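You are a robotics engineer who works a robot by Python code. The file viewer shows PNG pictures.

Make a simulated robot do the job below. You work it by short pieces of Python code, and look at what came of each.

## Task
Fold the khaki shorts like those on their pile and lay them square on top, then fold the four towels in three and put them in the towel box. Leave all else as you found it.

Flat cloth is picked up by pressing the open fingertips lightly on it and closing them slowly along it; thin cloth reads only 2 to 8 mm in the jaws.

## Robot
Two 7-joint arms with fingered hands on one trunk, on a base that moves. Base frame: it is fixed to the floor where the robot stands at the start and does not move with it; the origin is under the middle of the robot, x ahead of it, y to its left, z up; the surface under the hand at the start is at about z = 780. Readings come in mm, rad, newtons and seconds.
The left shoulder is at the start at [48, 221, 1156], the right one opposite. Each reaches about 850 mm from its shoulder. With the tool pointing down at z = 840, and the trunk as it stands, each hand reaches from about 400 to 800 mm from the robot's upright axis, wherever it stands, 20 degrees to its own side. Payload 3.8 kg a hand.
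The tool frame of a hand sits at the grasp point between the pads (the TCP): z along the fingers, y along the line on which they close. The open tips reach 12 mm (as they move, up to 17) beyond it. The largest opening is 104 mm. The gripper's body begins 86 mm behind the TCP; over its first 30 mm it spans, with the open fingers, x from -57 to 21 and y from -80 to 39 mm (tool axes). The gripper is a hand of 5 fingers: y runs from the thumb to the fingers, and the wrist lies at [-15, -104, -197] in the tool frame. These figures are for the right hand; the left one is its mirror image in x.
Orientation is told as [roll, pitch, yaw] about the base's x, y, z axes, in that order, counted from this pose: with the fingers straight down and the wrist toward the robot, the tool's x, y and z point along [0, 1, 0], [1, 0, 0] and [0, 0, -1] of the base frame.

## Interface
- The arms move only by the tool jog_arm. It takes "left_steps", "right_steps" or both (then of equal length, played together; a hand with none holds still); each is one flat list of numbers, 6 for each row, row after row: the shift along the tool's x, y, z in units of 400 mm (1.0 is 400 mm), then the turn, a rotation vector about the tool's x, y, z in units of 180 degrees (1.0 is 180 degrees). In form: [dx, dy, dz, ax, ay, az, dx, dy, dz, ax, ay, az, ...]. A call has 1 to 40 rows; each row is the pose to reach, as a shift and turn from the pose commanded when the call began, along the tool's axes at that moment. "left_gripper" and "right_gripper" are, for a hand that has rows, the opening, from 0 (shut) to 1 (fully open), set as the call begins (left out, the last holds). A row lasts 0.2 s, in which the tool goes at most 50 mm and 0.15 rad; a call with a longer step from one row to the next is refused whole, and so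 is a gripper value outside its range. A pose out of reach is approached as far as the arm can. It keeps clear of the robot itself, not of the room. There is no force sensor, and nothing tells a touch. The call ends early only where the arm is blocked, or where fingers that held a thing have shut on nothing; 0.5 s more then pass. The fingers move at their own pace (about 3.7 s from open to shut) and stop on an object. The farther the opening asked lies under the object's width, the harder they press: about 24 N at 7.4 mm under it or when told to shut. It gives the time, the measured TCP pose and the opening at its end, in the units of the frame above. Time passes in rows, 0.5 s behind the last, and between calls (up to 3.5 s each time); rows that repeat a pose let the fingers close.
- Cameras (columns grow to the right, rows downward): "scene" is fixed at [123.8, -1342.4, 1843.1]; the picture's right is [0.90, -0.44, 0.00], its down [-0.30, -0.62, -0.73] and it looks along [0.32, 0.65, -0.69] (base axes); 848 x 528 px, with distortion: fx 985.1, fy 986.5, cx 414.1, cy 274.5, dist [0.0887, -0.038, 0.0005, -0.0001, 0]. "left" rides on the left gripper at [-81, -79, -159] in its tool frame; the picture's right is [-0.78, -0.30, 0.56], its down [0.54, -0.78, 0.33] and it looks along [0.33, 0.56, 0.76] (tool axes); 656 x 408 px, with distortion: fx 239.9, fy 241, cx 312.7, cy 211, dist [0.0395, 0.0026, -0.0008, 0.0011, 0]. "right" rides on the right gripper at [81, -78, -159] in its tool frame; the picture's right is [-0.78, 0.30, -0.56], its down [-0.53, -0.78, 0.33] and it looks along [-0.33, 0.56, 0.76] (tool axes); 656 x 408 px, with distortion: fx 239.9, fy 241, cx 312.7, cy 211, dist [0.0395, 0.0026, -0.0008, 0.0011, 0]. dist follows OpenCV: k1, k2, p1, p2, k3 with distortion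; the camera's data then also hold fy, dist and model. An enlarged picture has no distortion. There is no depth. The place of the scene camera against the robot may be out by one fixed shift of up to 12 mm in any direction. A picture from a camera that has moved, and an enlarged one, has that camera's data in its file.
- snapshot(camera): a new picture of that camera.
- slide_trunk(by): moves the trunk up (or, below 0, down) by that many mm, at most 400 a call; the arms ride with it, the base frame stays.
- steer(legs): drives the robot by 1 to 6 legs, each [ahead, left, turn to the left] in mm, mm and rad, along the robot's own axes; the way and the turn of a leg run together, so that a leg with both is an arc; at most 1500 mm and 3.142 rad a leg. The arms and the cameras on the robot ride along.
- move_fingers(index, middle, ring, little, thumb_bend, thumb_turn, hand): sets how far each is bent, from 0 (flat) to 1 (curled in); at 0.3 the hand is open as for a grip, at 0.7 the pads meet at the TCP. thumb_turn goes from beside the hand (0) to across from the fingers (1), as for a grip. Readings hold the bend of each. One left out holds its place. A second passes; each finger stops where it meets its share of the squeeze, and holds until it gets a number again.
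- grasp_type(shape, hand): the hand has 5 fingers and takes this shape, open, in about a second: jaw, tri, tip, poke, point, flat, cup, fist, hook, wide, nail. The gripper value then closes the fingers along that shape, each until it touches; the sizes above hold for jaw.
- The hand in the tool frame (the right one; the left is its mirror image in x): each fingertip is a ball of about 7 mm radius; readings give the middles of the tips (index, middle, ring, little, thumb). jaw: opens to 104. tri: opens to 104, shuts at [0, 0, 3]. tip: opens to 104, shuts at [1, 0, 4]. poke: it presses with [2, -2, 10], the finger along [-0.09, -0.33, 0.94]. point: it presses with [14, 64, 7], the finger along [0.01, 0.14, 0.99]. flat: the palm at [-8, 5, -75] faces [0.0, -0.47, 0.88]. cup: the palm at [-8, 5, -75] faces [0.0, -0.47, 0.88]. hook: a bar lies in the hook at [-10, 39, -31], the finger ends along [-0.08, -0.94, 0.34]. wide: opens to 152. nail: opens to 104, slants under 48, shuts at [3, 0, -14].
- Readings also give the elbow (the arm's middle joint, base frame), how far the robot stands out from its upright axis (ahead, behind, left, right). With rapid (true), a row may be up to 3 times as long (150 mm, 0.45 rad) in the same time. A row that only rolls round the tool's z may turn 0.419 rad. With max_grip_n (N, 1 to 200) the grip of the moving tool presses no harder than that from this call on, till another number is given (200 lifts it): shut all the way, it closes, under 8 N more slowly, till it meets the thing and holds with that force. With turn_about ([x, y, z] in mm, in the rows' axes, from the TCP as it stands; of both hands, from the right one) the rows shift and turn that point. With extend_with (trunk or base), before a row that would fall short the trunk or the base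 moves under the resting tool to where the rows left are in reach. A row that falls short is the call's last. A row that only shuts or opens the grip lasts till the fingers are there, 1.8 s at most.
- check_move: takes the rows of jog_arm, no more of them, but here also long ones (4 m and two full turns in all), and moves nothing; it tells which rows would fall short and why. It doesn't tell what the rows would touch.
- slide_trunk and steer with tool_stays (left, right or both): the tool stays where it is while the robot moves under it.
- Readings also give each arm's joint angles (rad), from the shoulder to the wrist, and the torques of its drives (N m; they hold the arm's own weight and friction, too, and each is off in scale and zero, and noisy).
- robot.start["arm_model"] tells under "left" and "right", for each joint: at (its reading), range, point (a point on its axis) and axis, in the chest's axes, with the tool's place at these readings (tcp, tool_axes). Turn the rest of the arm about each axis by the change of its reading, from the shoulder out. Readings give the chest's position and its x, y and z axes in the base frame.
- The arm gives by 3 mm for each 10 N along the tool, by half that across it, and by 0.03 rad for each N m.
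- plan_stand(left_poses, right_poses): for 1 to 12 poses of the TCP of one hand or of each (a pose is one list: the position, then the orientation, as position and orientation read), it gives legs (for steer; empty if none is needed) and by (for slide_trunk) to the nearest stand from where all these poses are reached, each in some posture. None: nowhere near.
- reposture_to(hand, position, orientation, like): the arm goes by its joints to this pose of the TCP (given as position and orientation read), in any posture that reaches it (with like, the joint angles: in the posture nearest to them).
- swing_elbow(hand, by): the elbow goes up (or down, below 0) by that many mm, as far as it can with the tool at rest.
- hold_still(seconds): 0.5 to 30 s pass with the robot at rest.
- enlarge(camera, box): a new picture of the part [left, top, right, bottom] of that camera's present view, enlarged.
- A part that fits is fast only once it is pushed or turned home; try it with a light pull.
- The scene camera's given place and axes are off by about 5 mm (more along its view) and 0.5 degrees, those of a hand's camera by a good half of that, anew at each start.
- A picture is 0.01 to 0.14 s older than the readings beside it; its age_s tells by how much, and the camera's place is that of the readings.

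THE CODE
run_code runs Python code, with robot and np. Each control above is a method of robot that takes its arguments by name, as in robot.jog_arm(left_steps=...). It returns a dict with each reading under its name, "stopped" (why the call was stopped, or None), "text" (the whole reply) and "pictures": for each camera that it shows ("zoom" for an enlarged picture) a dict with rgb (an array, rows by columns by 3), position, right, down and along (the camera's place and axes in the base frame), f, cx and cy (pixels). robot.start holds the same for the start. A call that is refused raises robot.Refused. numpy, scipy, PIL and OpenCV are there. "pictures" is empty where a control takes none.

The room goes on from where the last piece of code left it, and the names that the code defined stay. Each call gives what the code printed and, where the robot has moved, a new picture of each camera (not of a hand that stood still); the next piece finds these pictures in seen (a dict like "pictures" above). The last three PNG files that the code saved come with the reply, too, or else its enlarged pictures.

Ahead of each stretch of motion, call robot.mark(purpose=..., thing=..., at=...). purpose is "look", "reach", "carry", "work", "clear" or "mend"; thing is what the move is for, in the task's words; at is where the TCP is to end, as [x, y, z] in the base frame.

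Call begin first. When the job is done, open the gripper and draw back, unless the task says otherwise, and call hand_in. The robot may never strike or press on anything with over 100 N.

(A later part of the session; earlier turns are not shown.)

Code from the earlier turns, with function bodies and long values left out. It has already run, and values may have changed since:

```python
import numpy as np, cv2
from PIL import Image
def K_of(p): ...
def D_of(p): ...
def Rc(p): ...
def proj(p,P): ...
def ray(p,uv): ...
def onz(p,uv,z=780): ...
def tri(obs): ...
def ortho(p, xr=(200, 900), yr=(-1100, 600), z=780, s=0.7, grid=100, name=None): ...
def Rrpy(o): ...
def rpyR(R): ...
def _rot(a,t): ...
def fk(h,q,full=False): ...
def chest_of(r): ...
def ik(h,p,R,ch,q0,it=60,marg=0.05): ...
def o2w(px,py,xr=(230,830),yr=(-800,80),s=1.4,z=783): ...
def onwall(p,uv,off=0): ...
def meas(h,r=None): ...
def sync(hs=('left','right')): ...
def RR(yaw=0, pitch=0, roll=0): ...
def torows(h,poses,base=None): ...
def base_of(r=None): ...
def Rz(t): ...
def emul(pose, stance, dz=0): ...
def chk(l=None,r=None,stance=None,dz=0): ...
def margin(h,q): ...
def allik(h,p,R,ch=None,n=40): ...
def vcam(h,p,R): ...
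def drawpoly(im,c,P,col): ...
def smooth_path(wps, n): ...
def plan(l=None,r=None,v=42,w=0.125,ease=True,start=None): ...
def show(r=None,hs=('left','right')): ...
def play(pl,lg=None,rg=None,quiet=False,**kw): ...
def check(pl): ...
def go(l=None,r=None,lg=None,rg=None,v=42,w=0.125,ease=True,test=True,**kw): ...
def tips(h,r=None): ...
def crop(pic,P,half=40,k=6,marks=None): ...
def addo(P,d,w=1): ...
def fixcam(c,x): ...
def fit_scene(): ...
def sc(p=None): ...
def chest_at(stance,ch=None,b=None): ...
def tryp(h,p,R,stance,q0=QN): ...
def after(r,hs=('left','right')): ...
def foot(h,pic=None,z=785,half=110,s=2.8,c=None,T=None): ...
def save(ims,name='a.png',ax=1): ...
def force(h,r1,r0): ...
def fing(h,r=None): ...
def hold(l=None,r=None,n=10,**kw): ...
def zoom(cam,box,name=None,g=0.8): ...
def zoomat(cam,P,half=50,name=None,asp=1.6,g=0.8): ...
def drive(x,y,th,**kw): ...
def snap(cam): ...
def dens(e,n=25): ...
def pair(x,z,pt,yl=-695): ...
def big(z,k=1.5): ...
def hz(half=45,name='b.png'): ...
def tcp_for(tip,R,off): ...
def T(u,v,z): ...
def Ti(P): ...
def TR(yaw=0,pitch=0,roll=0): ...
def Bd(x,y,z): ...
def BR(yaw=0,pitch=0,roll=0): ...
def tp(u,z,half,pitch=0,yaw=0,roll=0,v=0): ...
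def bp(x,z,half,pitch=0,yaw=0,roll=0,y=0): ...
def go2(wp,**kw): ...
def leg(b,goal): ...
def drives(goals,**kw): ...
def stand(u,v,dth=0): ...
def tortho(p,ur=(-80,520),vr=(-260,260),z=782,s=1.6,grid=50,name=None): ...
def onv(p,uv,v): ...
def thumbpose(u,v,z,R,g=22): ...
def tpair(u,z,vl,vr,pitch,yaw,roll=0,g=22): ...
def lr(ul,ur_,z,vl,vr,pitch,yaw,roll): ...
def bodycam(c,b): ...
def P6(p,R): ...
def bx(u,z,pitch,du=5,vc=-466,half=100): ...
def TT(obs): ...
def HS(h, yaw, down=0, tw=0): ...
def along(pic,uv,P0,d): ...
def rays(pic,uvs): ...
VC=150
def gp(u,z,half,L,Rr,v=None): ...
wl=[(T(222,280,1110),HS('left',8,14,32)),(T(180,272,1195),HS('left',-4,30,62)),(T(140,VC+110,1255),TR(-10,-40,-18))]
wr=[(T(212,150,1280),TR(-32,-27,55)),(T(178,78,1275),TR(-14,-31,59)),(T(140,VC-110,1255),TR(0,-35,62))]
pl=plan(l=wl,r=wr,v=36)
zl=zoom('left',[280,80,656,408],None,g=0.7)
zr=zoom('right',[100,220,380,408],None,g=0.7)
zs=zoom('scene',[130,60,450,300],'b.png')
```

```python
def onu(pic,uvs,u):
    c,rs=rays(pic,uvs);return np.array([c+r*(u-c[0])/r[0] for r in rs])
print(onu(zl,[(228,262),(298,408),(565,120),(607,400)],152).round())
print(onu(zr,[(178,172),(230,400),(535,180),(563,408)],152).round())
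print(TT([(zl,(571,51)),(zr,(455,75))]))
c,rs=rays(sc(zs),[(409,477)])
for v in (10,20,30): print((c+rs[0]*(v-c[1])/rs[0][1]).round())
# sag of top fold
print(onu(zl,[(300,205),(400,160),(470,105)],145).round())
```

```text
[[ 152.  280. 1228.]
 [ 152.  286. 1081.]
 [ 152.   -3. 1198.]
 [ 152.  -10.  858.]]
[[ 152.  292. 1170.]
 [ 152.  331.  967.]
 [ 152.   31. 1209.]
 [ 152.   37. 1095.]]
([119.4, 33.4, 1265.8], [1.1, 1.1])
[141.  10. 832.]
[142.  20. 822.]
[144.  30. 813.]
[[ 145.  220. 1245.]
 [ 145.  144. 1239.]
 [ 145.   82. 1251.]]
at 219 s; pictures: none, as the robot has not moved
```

```python
robot.mark(purpose='work',thing='green towel',at=list(T(320,VC,945)))
drives([stand(-515,VC)]); sync()
print(Ti(meas('left')[0]).round(),Ti(meas('right')[0]).round())
b=Ti([*base_of()[:2],0])[0];print(b)
wp=[gp(b[0]+462,1190,112,(-10,-25,-18),(3,-24,61)),gp(b[0]+452,1110,113,(-12,-8,-18),(5,-10,60))]
go2(wp,v=36)
```

```text
asked [-2.16617e+02 -7.00770e+01 -1.19000e-01] got [-219.2, -70.1, -0.122] None t 220.8
[[ -44.  263. 1254.]] [[ -42.   42. 1255.]]
[-517.56247807  149.67141108    0.        ]
left [ 242.7  -10.8 1109.7] [-18.   -7.9 -18.7] err [-0.3  0.3 -0.3] w 0.0 q [ 0.98  0.64 -0.31  2.27  1.03 -1.76  0.82] elb [  71.  289. 1017.]
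right [ 216.2 -235.9 1109.9] [ 59.9 -10.1  -1.9] err [-0.1 -0.4 -0.1] w 0.0 q [ 0.7   1.45 -0.46  2.29  1.82 -0.45  0.83] elb [-183. -585. 1129.]
t 222.6 base [-219.0, -70.2, -0.122] chest [-209.9, -68.4, 1159.7] stopped None
at 223 s; pictures: scene, right, left
```

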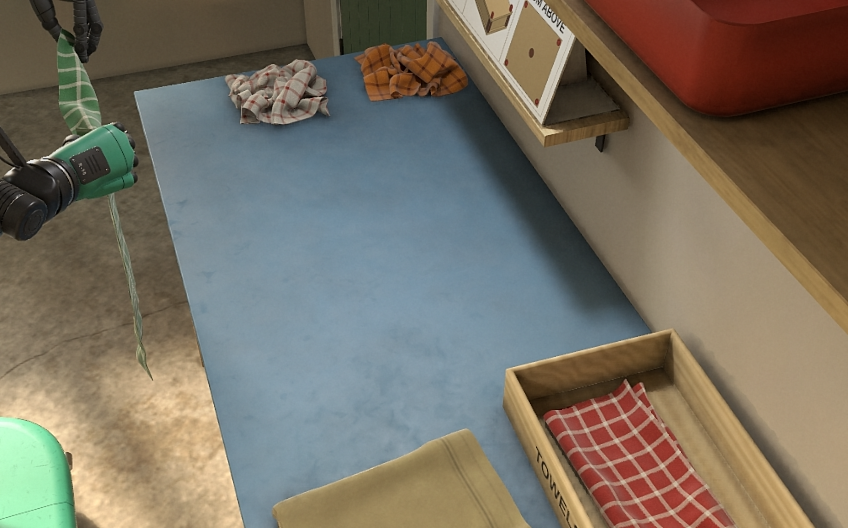

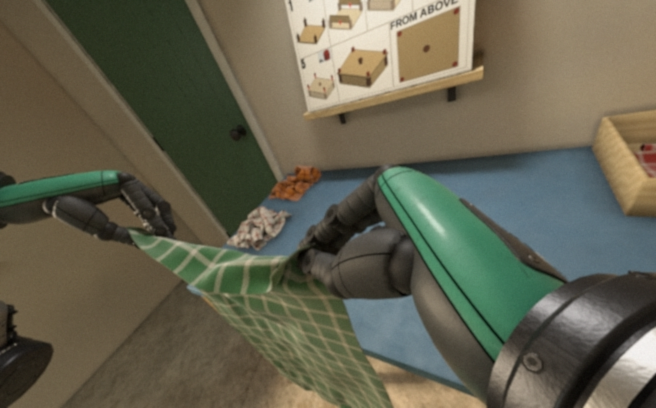

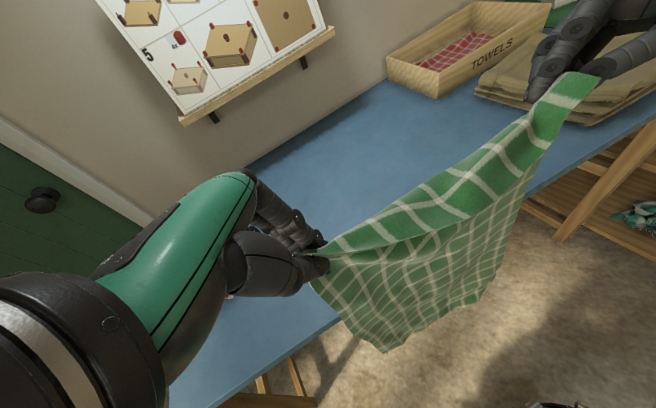

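```python
drives([stand(-370,VC)]); sync()
print(Ti(meas('left')[0]).round(),Ti(meas('right')[0]).round())
wp=[gp(180,1028,113,(-10,-6,-18),(6,-8,58)),gp(262,965,113,(-9,-5,-18),(7,-6,56)),gp(320,945,113,(-8,-4,-18),(8,-5,55))]
go2(wp,v=[36,32,22])
S=snap('scene')
zs=zoom('scene',[130,130,450,380],'a.png')
```

```text
asked [-72.637 -87.246  -0.119] got [-70.4, -83.9, -0.11] None t 227.7
[[  80.  266. 1111.]] [[  81.   40. 1111.]]
left [627.1 -57.1 944.2] [-18.1  -4.  -14.9] err [ 1.2 -0.4 -0.8] w 0.0 q [ 1.09  0.34 -0.56  1.24  0.78 -1.19  0.36] elb [ 254.  185. 1015.]
right [ 600.5 -280.8  944.3] [55.2 -5.   1.1] err [ 1.4  0.3 -0.7] w 0.0 q [ 1.09  0.52 -0.7   1.01  1.76 -0.87  0.07] elb [ 162. -463. 1022.]
t 230.5 base [-70.1, -84.0, -0.11] chest [-62.9, -84.6, 1160.5] stopped None
at 231 s; pictures: scene, right, left, a.png
```

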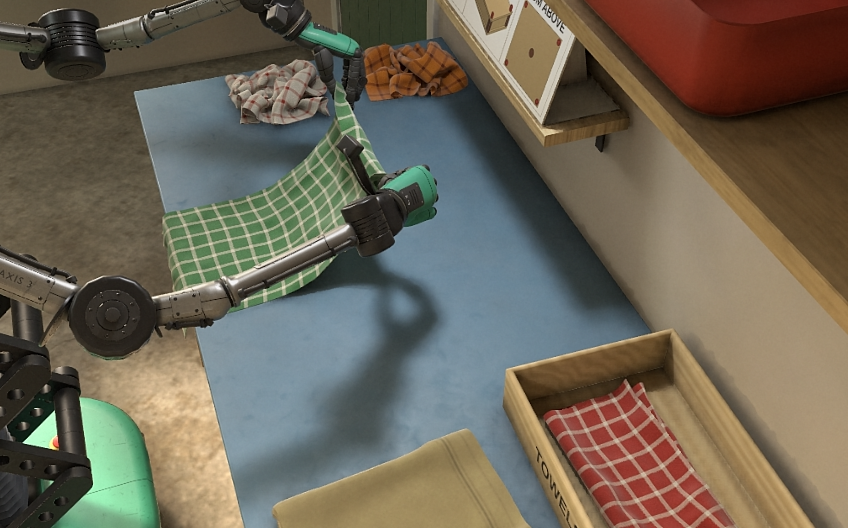

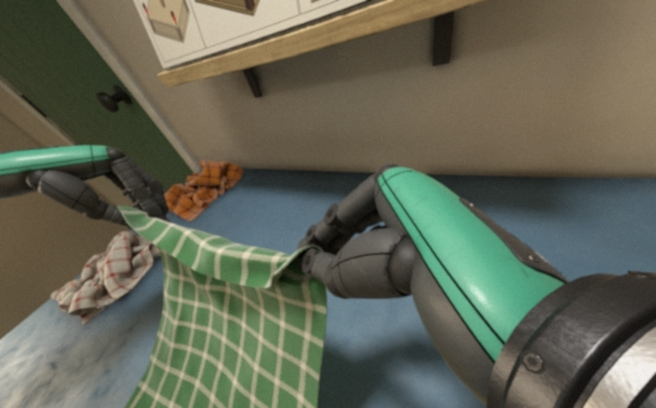

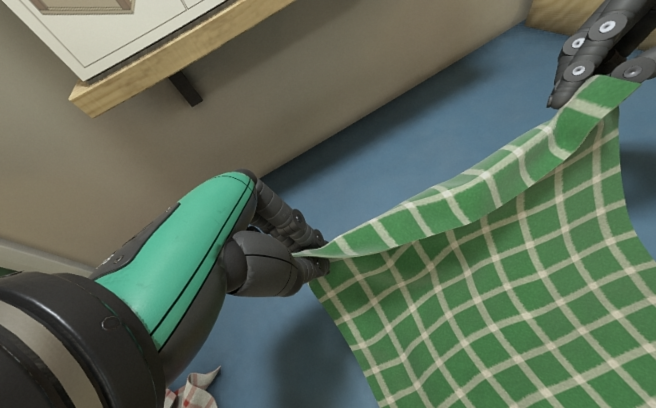

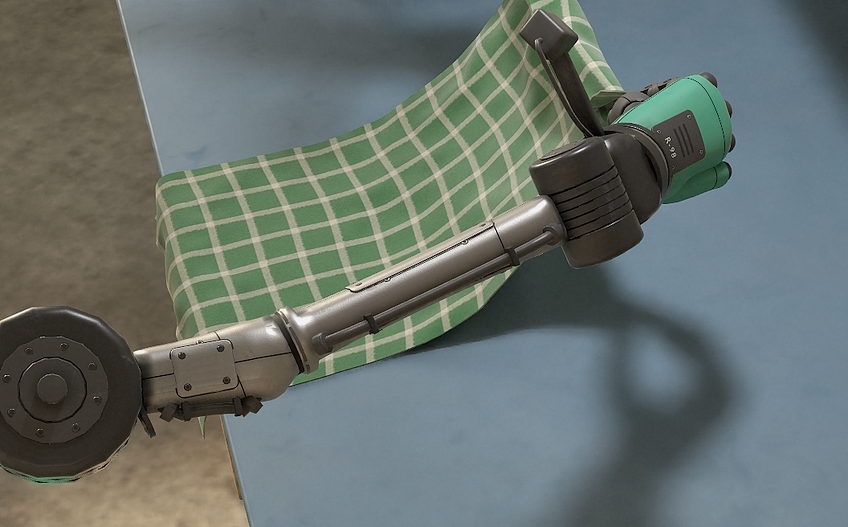

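```python
Z=sc(zs)
E=Ti(onz(Z,[(163,177),(260,155),(300,383),(405,351)],783));print(E.round())
c,rs=rays(Z,[(158,243),(204,437)])
print((c+rs[0]*(E[0,1]-c[1])/rs[0][1]).round(),(c+rs[1]*(E[2,1]-c[1])/rs[1][1]).round())
z2=zoom('scene',[140,195,260,355],'b.png')
Image.fromarray(tortho(S,(-80,400),(-60,360),783,1.8,50)).save('c.png')
```

```text
[[ -2. 280. 783.]
 [ 77. 282. 783.]
 [ 56.  14. 783.]
 [135.  21. 783.]]
[-17. 280. 717.] [-18.  14. 752.]
at 231 s; pictures: b.png, c.png
```

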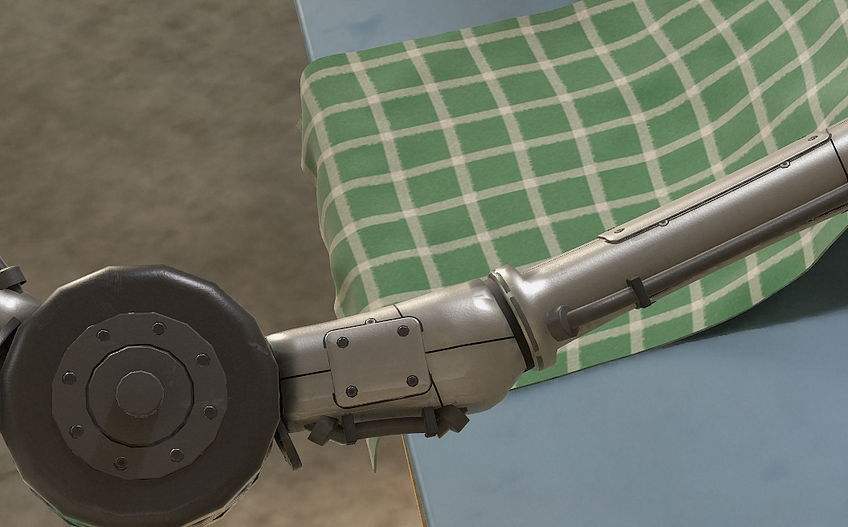

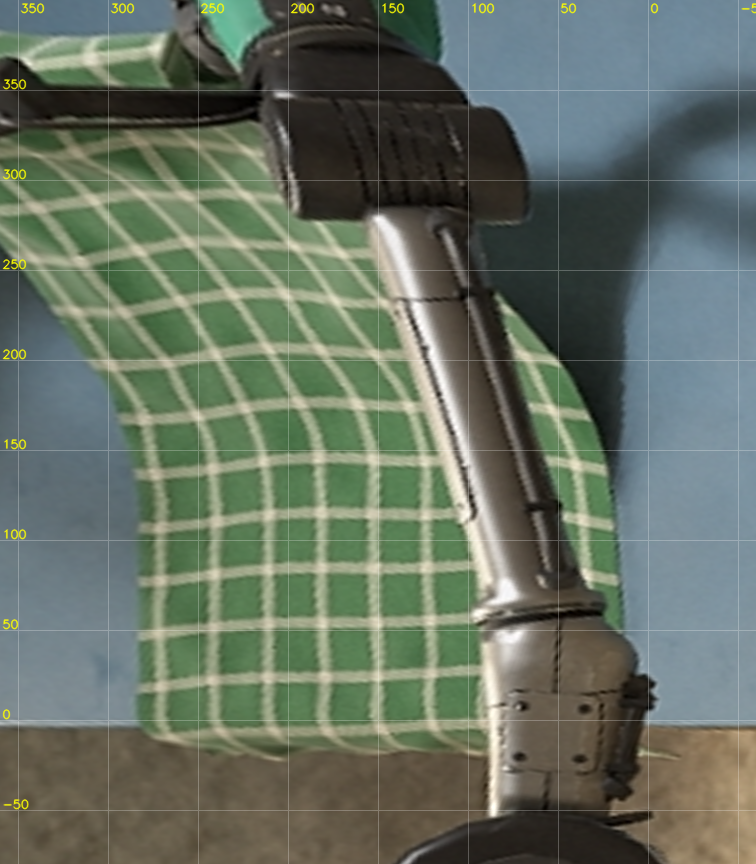

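```python
wp=[gp(338,947,113,(-8,-4,-18),(8,-5,55))]
go2(wp,v=12)
S1=snap('scene')
wp=[gp(316,921,113,(-8,-6,-18),(11,-9,52)),gp(283,900,113,(-8,-11,-18),(16,-15,48)),gp(232,868,113,(-10,-24,-17),(28,-27,36)),gp(192,836,113,(-13,-36,-15),(42,-39,20))]
robot.mark(purpose='work',thing='green towel',at=list(T(166,VC,803)))
go2(wp,v=[22,26,26,22])
S=snap('scene')
save([tortho(S1,(-80,400),(-60,360),783,1.5,50),tortho(S,(-80,400),(-60,360),783,1.5,50)],'c.png')
zs=zoom('scene',[130,160,410,350],'a.png')
```

```text
left [645.5 -59.9 946.1] [-18.1  -4.  -14.9] err [ 1.7 -1.  -0.9] w 0.0 q [ 1.15  0.3  -0.57  1.11  0.79 -1.16  0.31] elb [ 263.  171. 1028.]
right [ 618.2 -282.9  946.6] [55.2 -5.1  1.1] err [ 1.2  0.4 -0.4] w 0.0 q [ 1.15  0.45 -0.7   0.86  1.77 -0.9   0.  ] elb [ 179. -447. 1033.]
t 232.0 base [-70.0, -84.0, -0.11] chest [-62.8, -84.7, 1160.5] stopped None
left [499.6 -42.  836.7] [-14.8 -36.1 -19.9] err [ 0.8 -0.4  0.7] w 0.0 q [ 0.24  0.59 -0.45  1.9   0.32 -0.41  0.48] elb [ 71. 276. 910.]
right [ 473.5 -266.6  835.3] [ 20.3 -38.9  34.9] err [ 1.5 -0.6 -0.7] w 0.0 q [ 0.45  0.63 -0.42  1.49  1.96 -0.75 -1.07] elb [  34. -482.  933.]
t 234.5 base [-70.1, -84.0, -0.11] chest [-62.7, -84.7, 1159.7] stopped None
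at 235 s; pictures: scene, right, left, c.png, a.png
```

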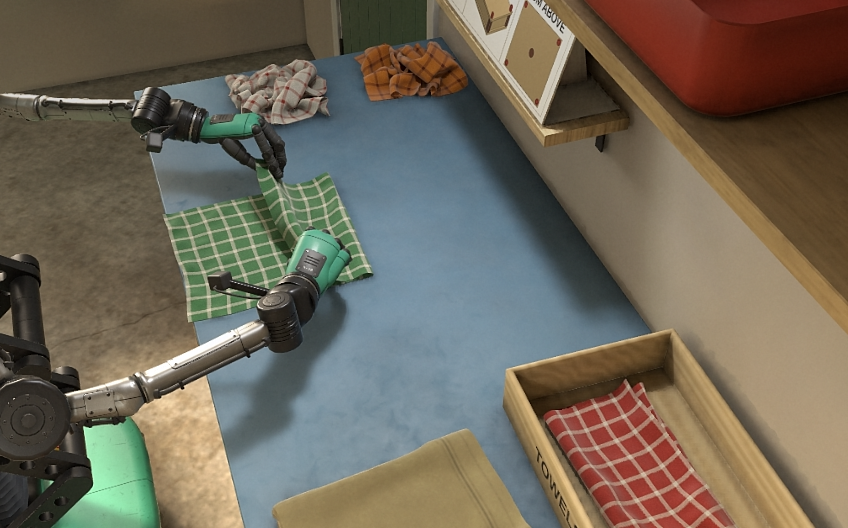

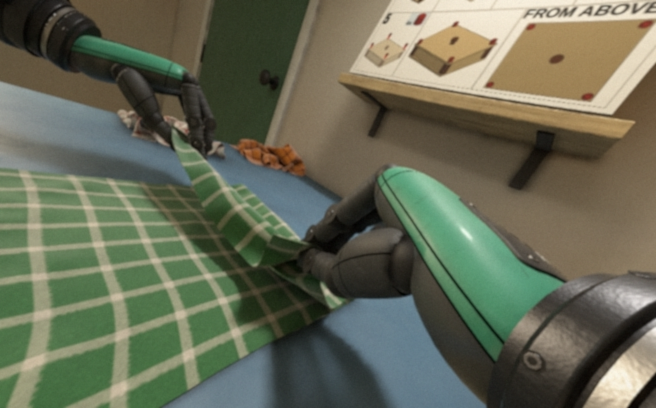

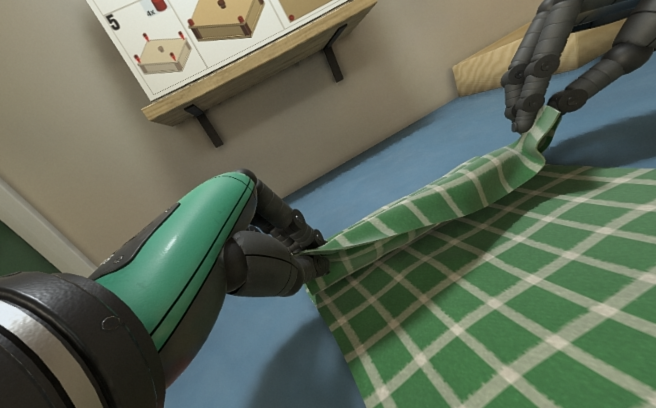

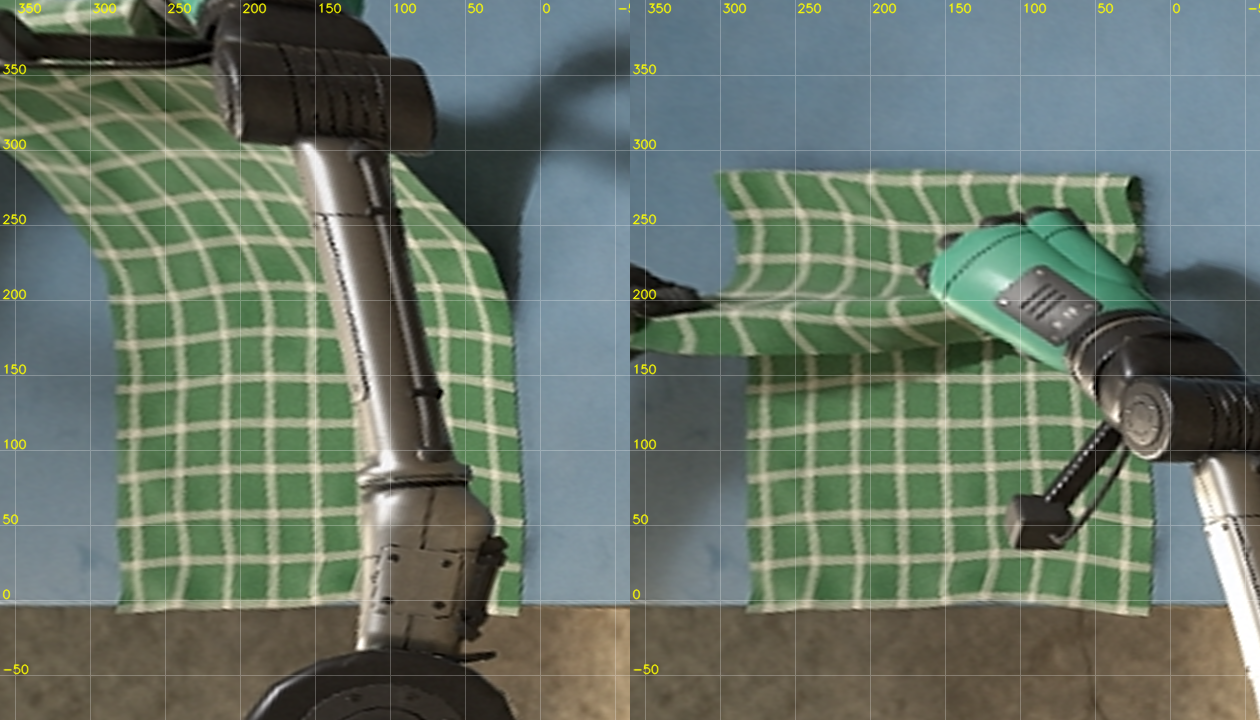

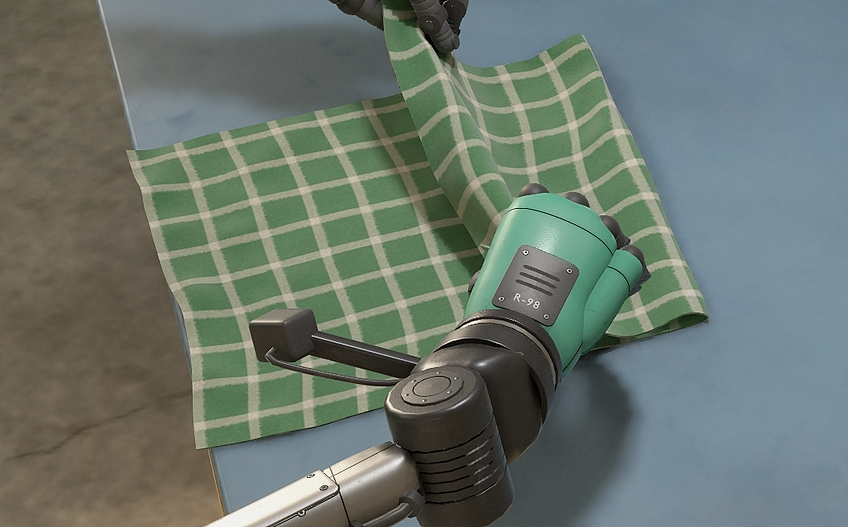

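```python
zs2=zoom('scene',[235,155,355,225],'a.png',g=0.7)
zr=zoom('right',[150,110,370,320],'b.png',g=0.7)
zl=zoom('left',[290,90,590,330],'c.png',g=0.7)
Z=sc(zs)
print(Ti(onz(Z,[(127,151),(178,145),(224,132),(271,121),(318,110),(364,101),(196,449),(253,437),(306,426),(708,318),(585,36)],783)).round(1))
```

```text
[[ -7.2 281.1 783. ]
 [ 23.2 276.5 783. ]
 [ 52.  279.6 783. ]
 [ 81.3 280.6 783. ]
 [110.9 281.6 783. ]
 [139.8 280.8 783. ]
 [-10.2  14.2 783. ]
 [ 20.7  13.  783. ]
 [ 49.6  11.7 783. ]
 [283.   21.  783. ]
 [287.4 299.  783. ]]
at 235 s; pictures: a.png, b.png, c.png
```

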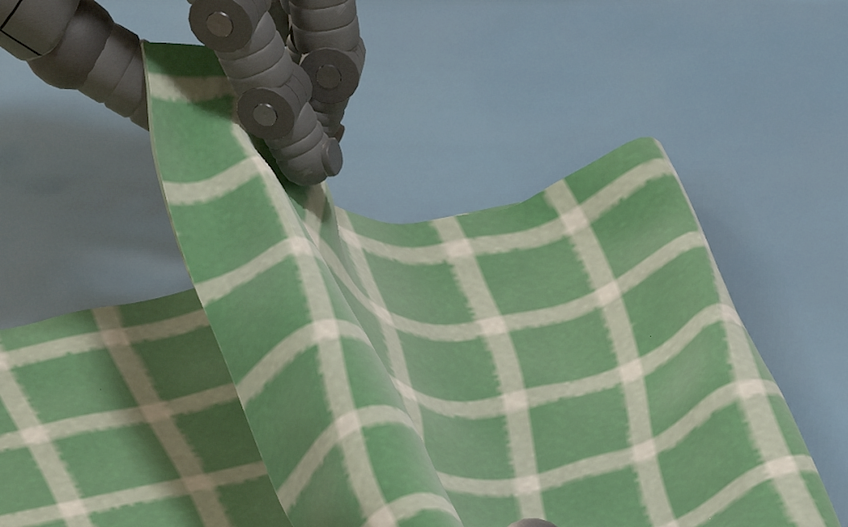

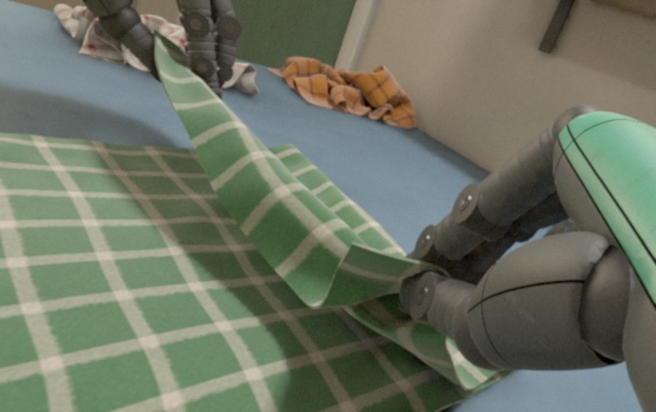

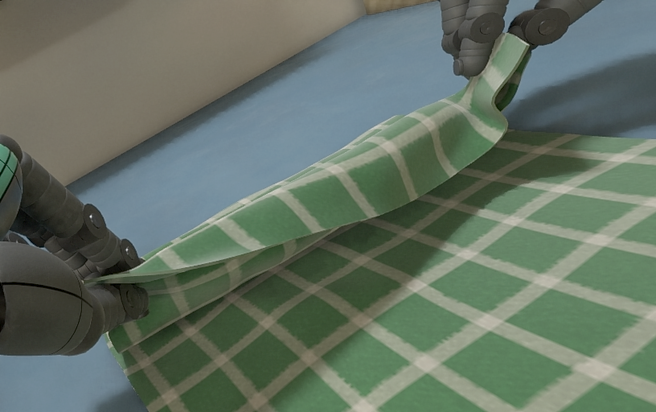

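```python
robot.mark(purpose='mend',thing='green towel',at=list(T(296,VC,905)))
wp=[gp(232,878,113,(-11,-28,-17),(33,-31,31)),gp(298,906,113,(-10,-20,-17),(26,-23,38))]
go2(wp,v=26)
S1=snap('scene')
zs=zoom('scene',[130,160,410,350],'a.png')
print(Ti(onz(S1,[(165,215),(188,322)],783)).round())
```

```text
left [605.8 -55.  905.4] [-17.  -20.1 -16.9] err [ 1.8 -0.9 -0.6] w 0.0 q [ 0.82  0.48 -0.58  1.53  0.69 -0.84  0.39] elb [201. 230. 964.]
right [ 578.6 -278.4  906.1] [ 38.  -23.1  19.5] err [1.3 0.1 0.1] w 0.0 q [ 0.97  0.5  -0.6   1.03  1.82 -0.91 -0.53] elb [ 149. -458.  997.]
t 236.5 base [-70.1, -84.0, -0.11] chest [-62.8, -84.6, 1159.7] stopped None
[[ -4. 278. 783.]
 [-10.  15. 783.]]
at 237 s; pictures: scene, right, left, a.png
```

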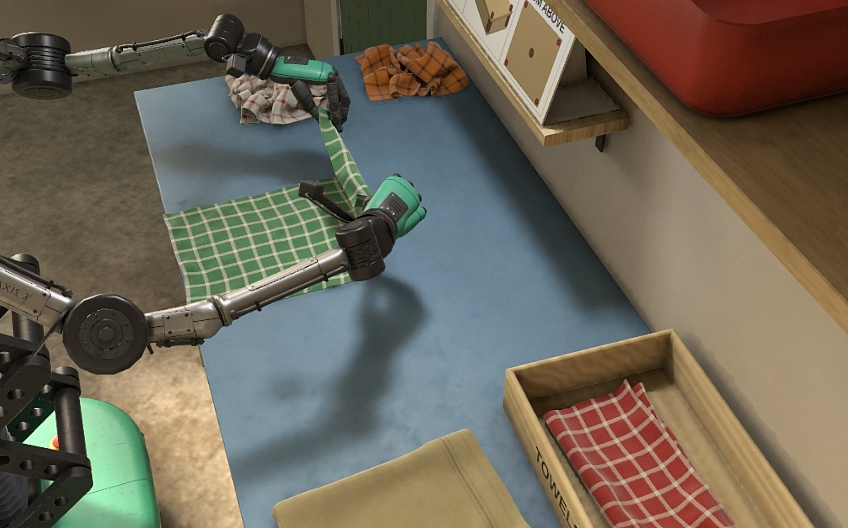

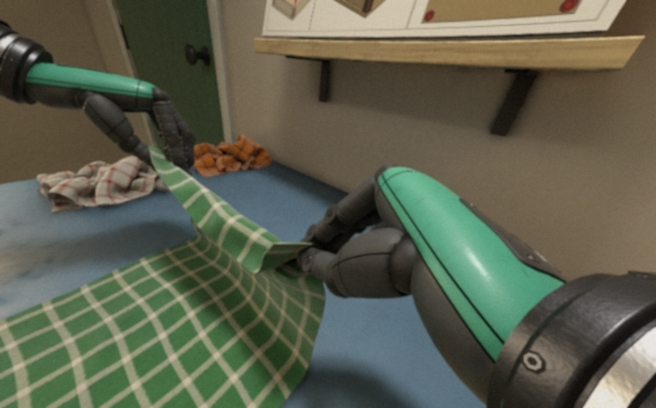

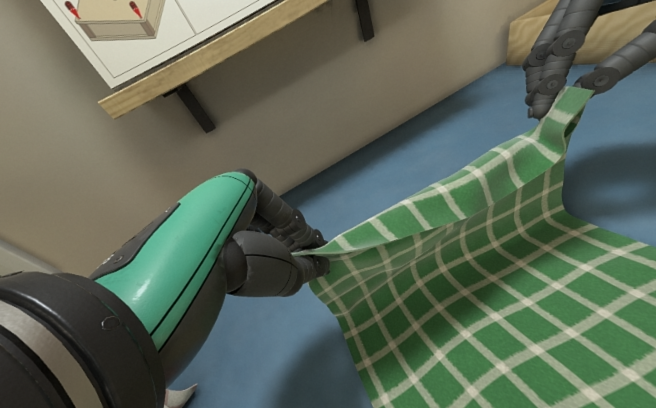

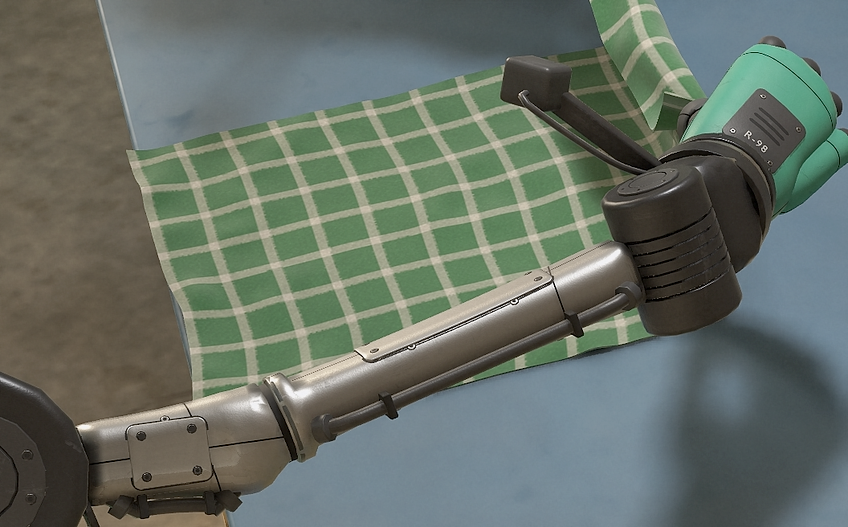

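```python
robot.mark(purpose='work',thing='green towel',at=list(T(202,VC,804)))
wp=[gp(270,876,113,(-10,-26,-17),(32,-29,32),v=149),gp(234,842,113,(-12,-35,-16),(42,-38,20),v=148),gp(209,816,113,(-14,-40,-14),(50,-43,11),v=148)]
go2(wp,v=[24,22,16])
S=snap('scene')
for h in ('left','right'): seen[h]=snap(h)
Image.fromarray(tortho(S,(-80,400),(-60,360),790,1.5,50)).save('c.png')
zr=zoom('right',[150,110,370,320],None,g=0.7)
zl=zoom('left',[290,90,590,330],None,g=0.7)
save([zl['g'],zr['g']],'b.png')
```

```text
left [517.  -45.7 815.5] [-14.2 -39.7 -20.6] err [ 1.6 -0.1 -0.5] w 0.0 q [ 0.26  0.54 -0.47  1.77  0.32 -0.27  0.41] elb [ 75. 262. 902.]
right [ 489.7 -269.6  815.4] [ 11.  -42.9  43.2] err [ 1.   0.4 -0.6] w 0.0 q [ 0.48  0.53 -0.37  1.35  1.99 -0.83 -1.33] elb [  48. -459.  922.]
t 238.9 base [-70.1, -84.0, -0.11] chest [-62.4, -84.6, 1159.2] stopped None
at 239 s; pictures: scene, right, left, c.png, b.png
```

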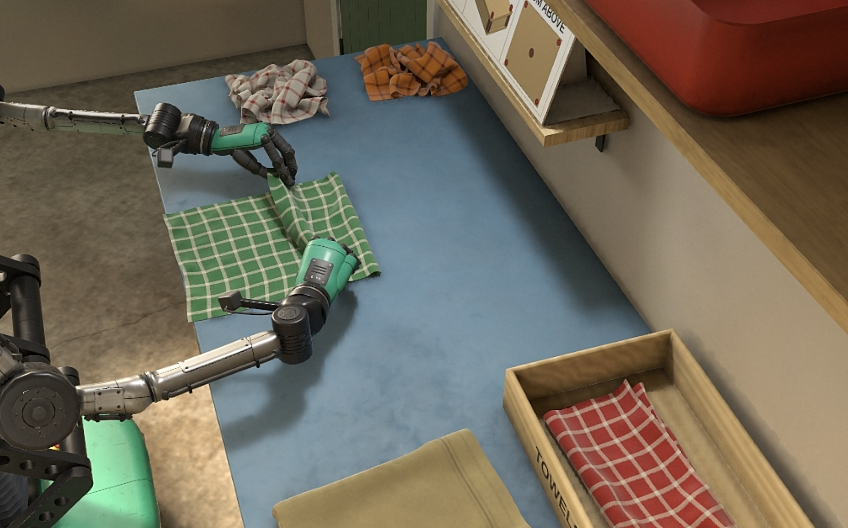

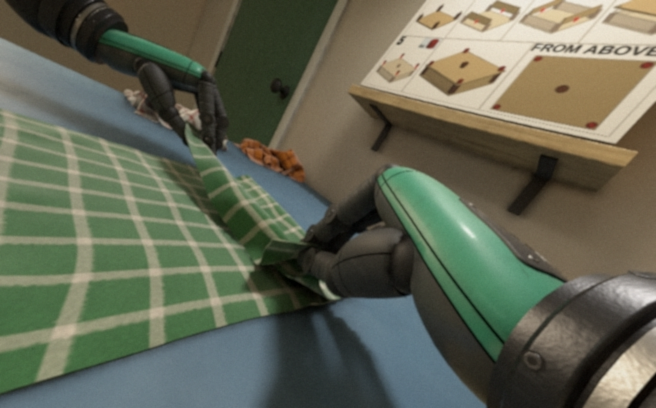

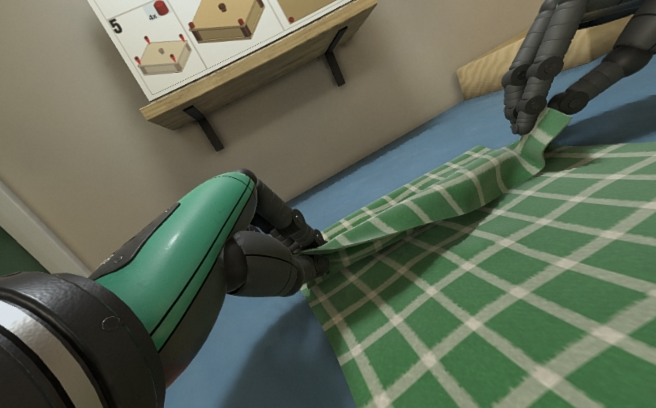

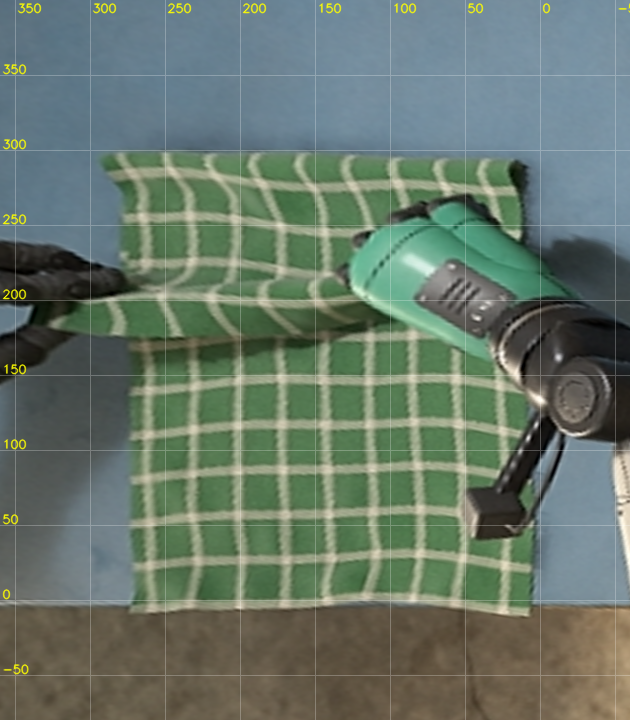

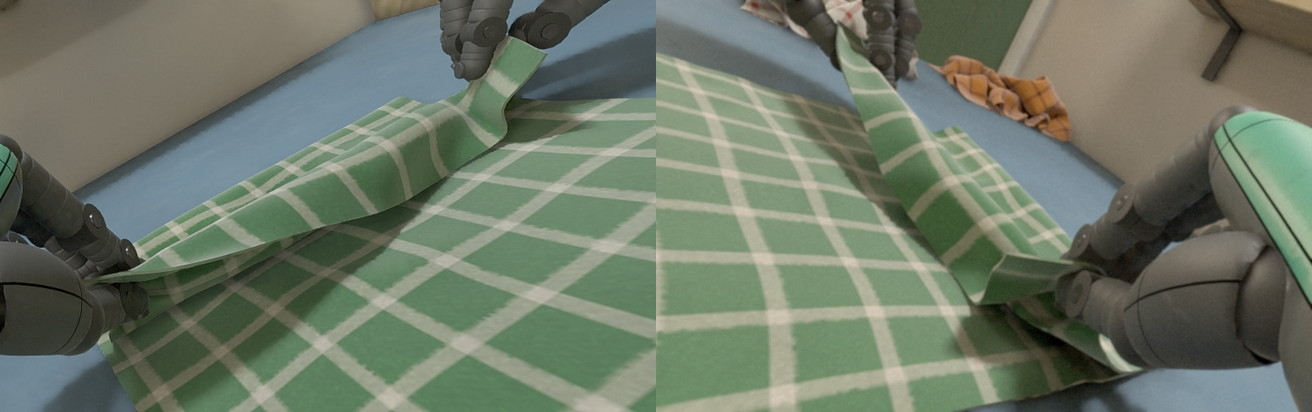

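```python
La=(-14,-42,-13);Ra=(52,-44,9)
go2([gp(199,806,116,La,Ra,v=147)],v=8)
robot.mark(purpose='clear',thing='green towel',at=list(T(120,VC,825)))
a,b=gp(198,810,116,La,Ra,v=147)
hold(l=a,r=b,n=4,lg=0.22,rg=0.22)
print(Ti(tips('left')).round(),Ti(tips('right')).round())
S=snap('scene')
for h in ('left','right'): seen[h]=snap(h)
zr=zoom('right',[150,110,370,320],None,g=0.7)
zl=zoom('left',[290,90,590,330],None,g=0.7)
save([zl['g'],zr['g']],'b.png')
```

```text
left [506.9 -42.9 805.5] [-13.1 -41.8 -20.7] err [ 1.2 -0.5 -0.5] w 0.0 q [ 0.19  0.51 -0.44  1.78  0.27 -0.21  0.39] elb [ 57. 257. 895.]
right [ 479.4 -272.3  805.6] [  9.  -43.8  45.4] err [ 1.1  0.5 -0.4] w 0.0 q [ 0.44  0.52 -0.34  1.35  2.   -0.86 -1.4 ] elb [  39. -457.  917.]
t 239.8 base [-70.1, -84.0, -0.11] chest [-62.7, -84.7, 1159.2] stopped None
left [506.6 -42.5 809.2] [-13.1 -41.7 -20.8] err [ 1.9 -0.2 -0.8] w 25.4 q [ 0.19  0.52 -0.43  1.79  0.27 -0.22  0.39] elb [ 57. 258. 896.]
right [ 478.5 -272.8  809.3] [  8.9 -43.8  45.4] err [ 1.2 -0.1 -0.7] w 23.0 q [ 0.44  0.53 -0.34  1.37  2.   -0.85 -1.39] elb [  38. -459.  918.]
t 240.9 base [-70.1, -84.0, -0.11] chest [-62.6, -84.7, 1159.2] stopped None
[[214. 252. 819.]
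 [220. 269. 818.]
 [224. 284. 817.]
 [225. 303. 824.]
 [187. 266. 794.]] [[204.  48. 820.]
 [218.  39. 818.]
 [232.  27. 818.]
 [242.  13. 827.]
 [191.  21. 793.]]
at 241 s; pictures: scene, right, left, b.png
```

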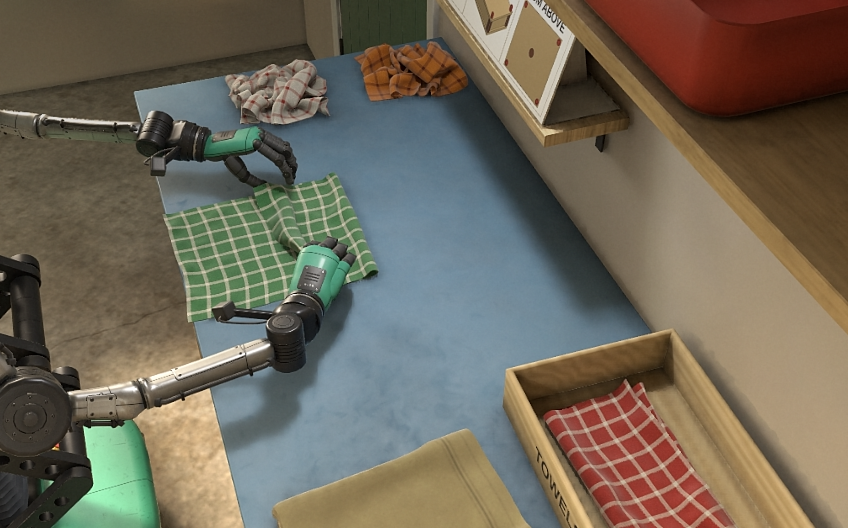

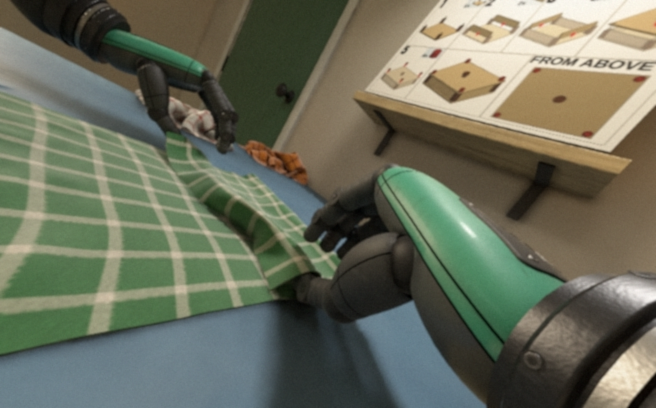

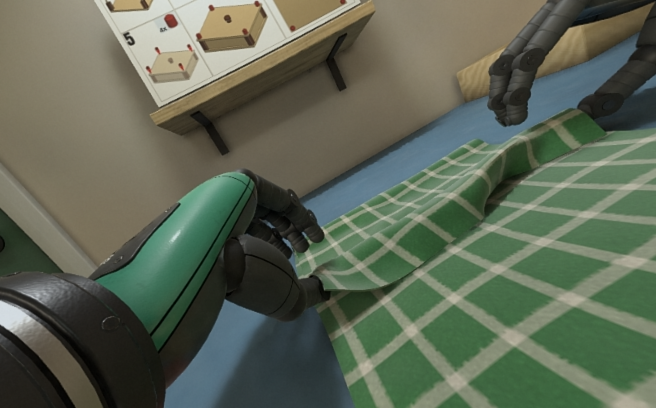

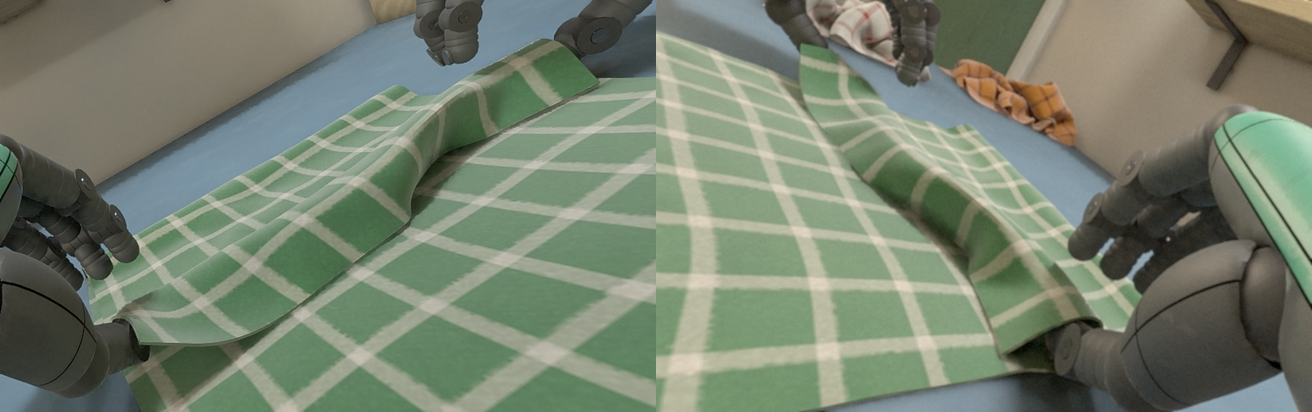

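```python
def LR(ul,vl,zl_,L,ur,vr,zr_,Rr): return (T(ul,vl,zl_),TR(*L)),(T(ur,vr,zr_),TR(*Rr))
go2([LR(186,258,818,La,186,42,819,Ra),LR(158,258,818,La,158,46,819,(46,-44,9)),LR(128,260,820,La,126,42,821,(38,-43,9))],v=12)
S=snap('scene')
for h in ('left','right'): seen[h]=snap(h)
Image.fromarray(tortho(S,(-80,400),(-60,360),790,1.5,50)).save('c.png')
zr=zoom('right',[150,110,370,320],None,g=0.7)
zl=zoom('left',[290,90,590,330],None,g=0.7)
save([zl['g'],zr['g']],'b.png')
```

```text
left [436.6 -37.4 820. ] [-13.  -42.2 -20.7] err [ 1.7 -0.4  0. ] w 24.6 q [-0.09  0.5  -0.32  2.04  0.18 -0.25  0.38] elb [-12. 266. 895.]
right [ 408.3 -253.2  820.8] [  9.1 -43.   31.2] err [ 1.2  0.  -0.2] w 23.0 q [ 0.07  0.74 -0.36  1.89  1.85 -0.33 -1.12] elb [ -57. -498.  931.]
t 243.0 base [-70.1, -84.0, -0.11] chest [-63.0, -84.7, 1160.2] stopped None
at 243 s; pictures: scene, right, left, c.png, b.png
```

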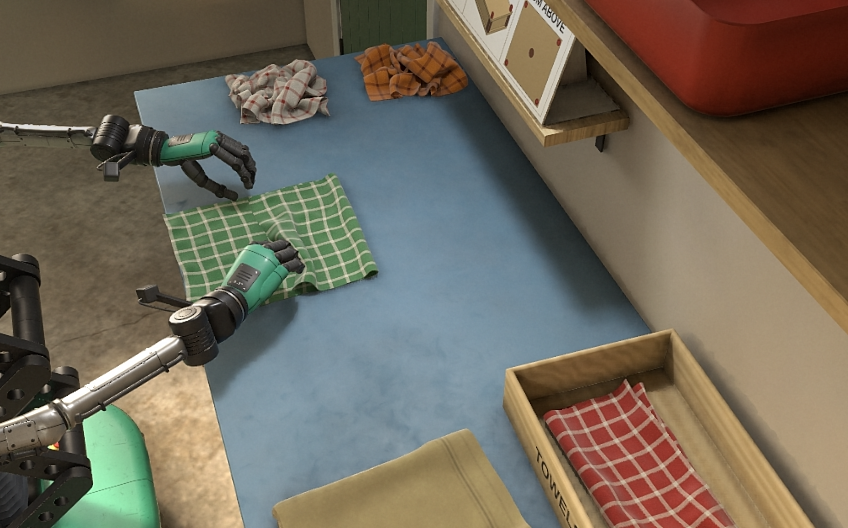

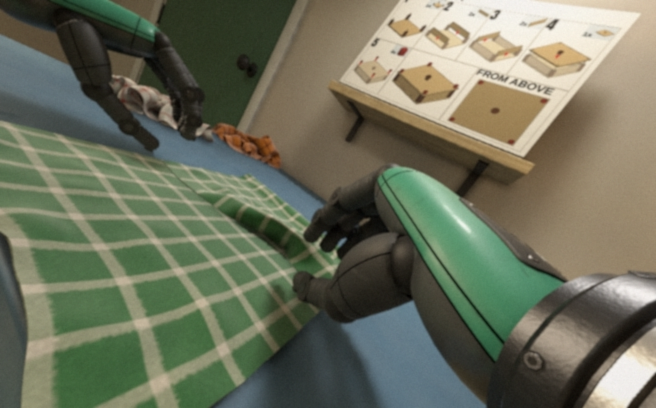

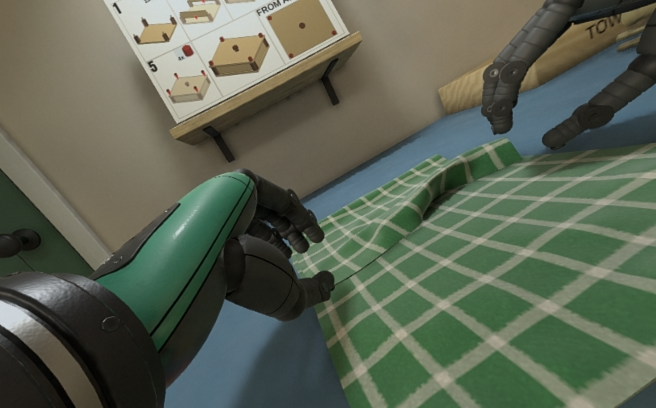

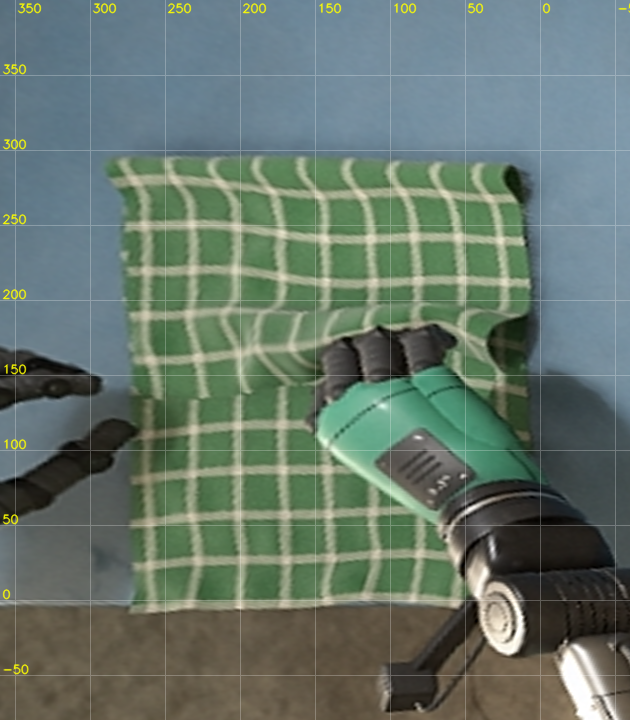

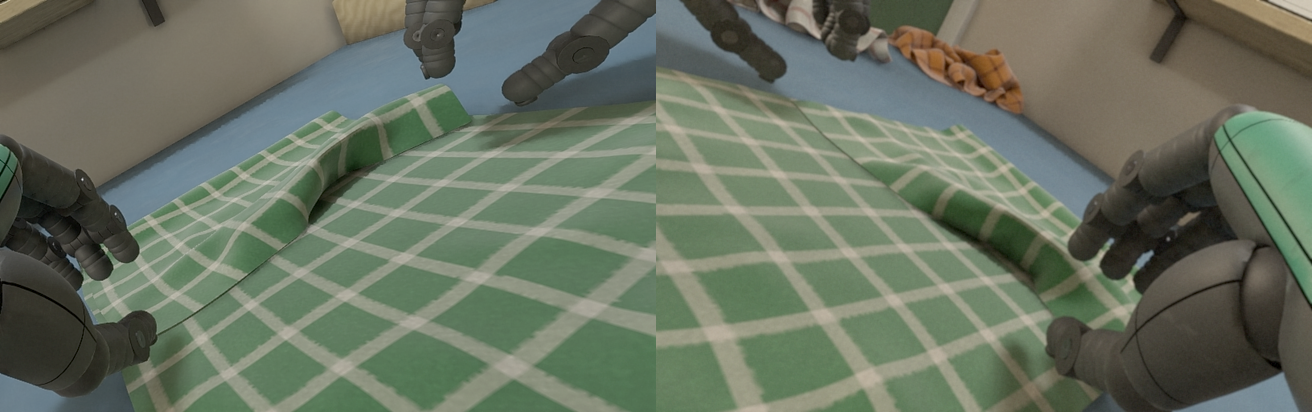

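```python
zs=zoom('scene',[255,235,385,315],'a.png',g=0.7)
zl=zoom('left',[400,120,540,240],'b.png',g=0.7)
```

```text
at 243 s; pictures: a.png, b.png
```

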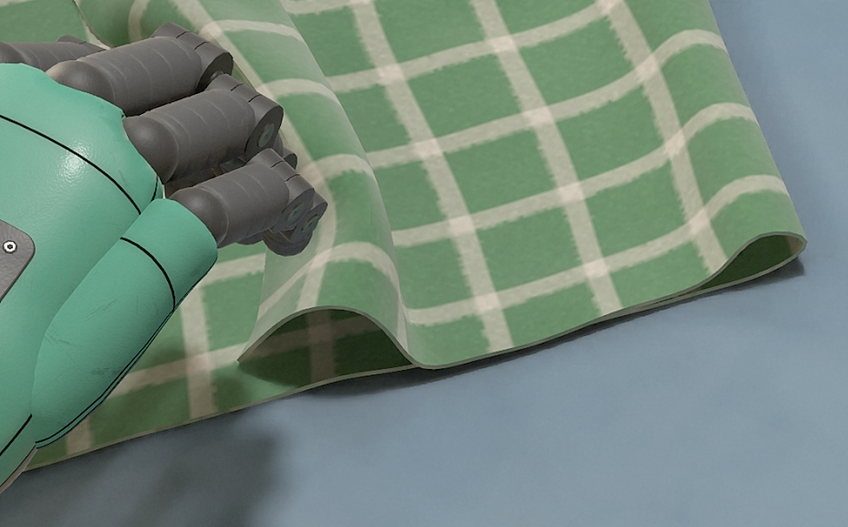

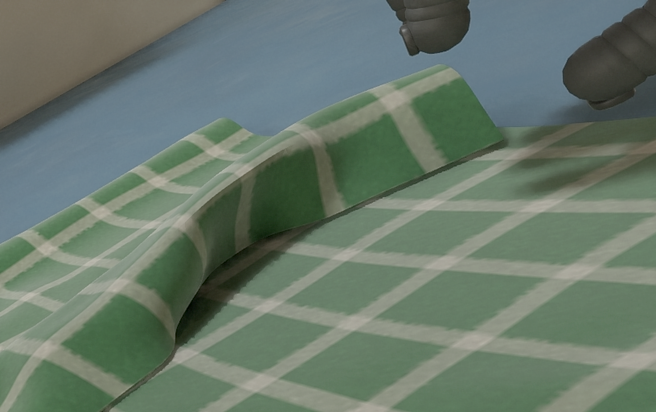

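```python
Z=sc(zs)
print(TT([(Z,(238,362)),(zl,(503,139))]),TT([(Z,(325,307)),(zl,(447,66))]),TT([(Z,(420,366)),(zl,(300,150))]))
print(Ti(onz(Z,[(238,362),(420,366),(300,390)],786)).round())
print(Ti(onz(zl,[(503,141),(430,175),(340,210),(280,232),(245,248),(205,280),(178,320),(172,352),(110,405)],786)).round())
```

```text
([155.5, 33.4, 782.8], [3.4, 3.4]) ([175.7, 23.2, 803.5], [3.1, 3.1]) ([208.0, 39.2, 778.5], [18.4, 18.4])
[[152.  27. 786.]
 [193.  11. 786.]
 [164.  13. 786.]]
[[154.  39. 786.]
 [160.  59. 786.]
 [170.  81. 786.]
 [179.  96. 786.]
 [182. 106. 786.]
 [177. 126. 786.]
 [164. 146. 786.]
 [150. 158. 786.]
 [143. 183. 786.]]
at 243 s; pictures: none, as the robot has not moved
```

```python
Rq=TR(68,-45,0)
robot.mark(purpose='mend',thing='green towel',at=list(thumbpose(172,38,795,Rq)[0]))
go(r=[thumbpose(132,0,808,TR(50,-44,5)),thumbpose(160,-10,799,TR(64,-45,1)),thumbpose(170,8,796,Rq)],v=18,rg=0.28)
print(Ti(tips('right')).round())
for h in ('left','right'): seen[h]=snap(h)
P=T(172,20,797)
save([zoomat('left',P,30)['g'],zoomat('right',P,50)['g']],'b.png')
```

```text
right [ 454.3 -280.   813.3] [  0.  -44.8  61.2] err [ 1.1  0.4 -0.4] w 28.5 q [ 0.44  0.56 -0.32  1.34  2.05 -1.04 -1.56] elb [  38. -465.  923.]
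t 244.6 base [-70.1, -84.0, -0.11] chest [-63.1, -84.6, 1160.2] stopped None
[[177.  39. 826.]
 [193.  33. 825.]
 [208.  25. 828.]
 [219.  13. 839.]
 [171.   8. 796.]]
at 245 s; pictures: scene, right, b.png
```

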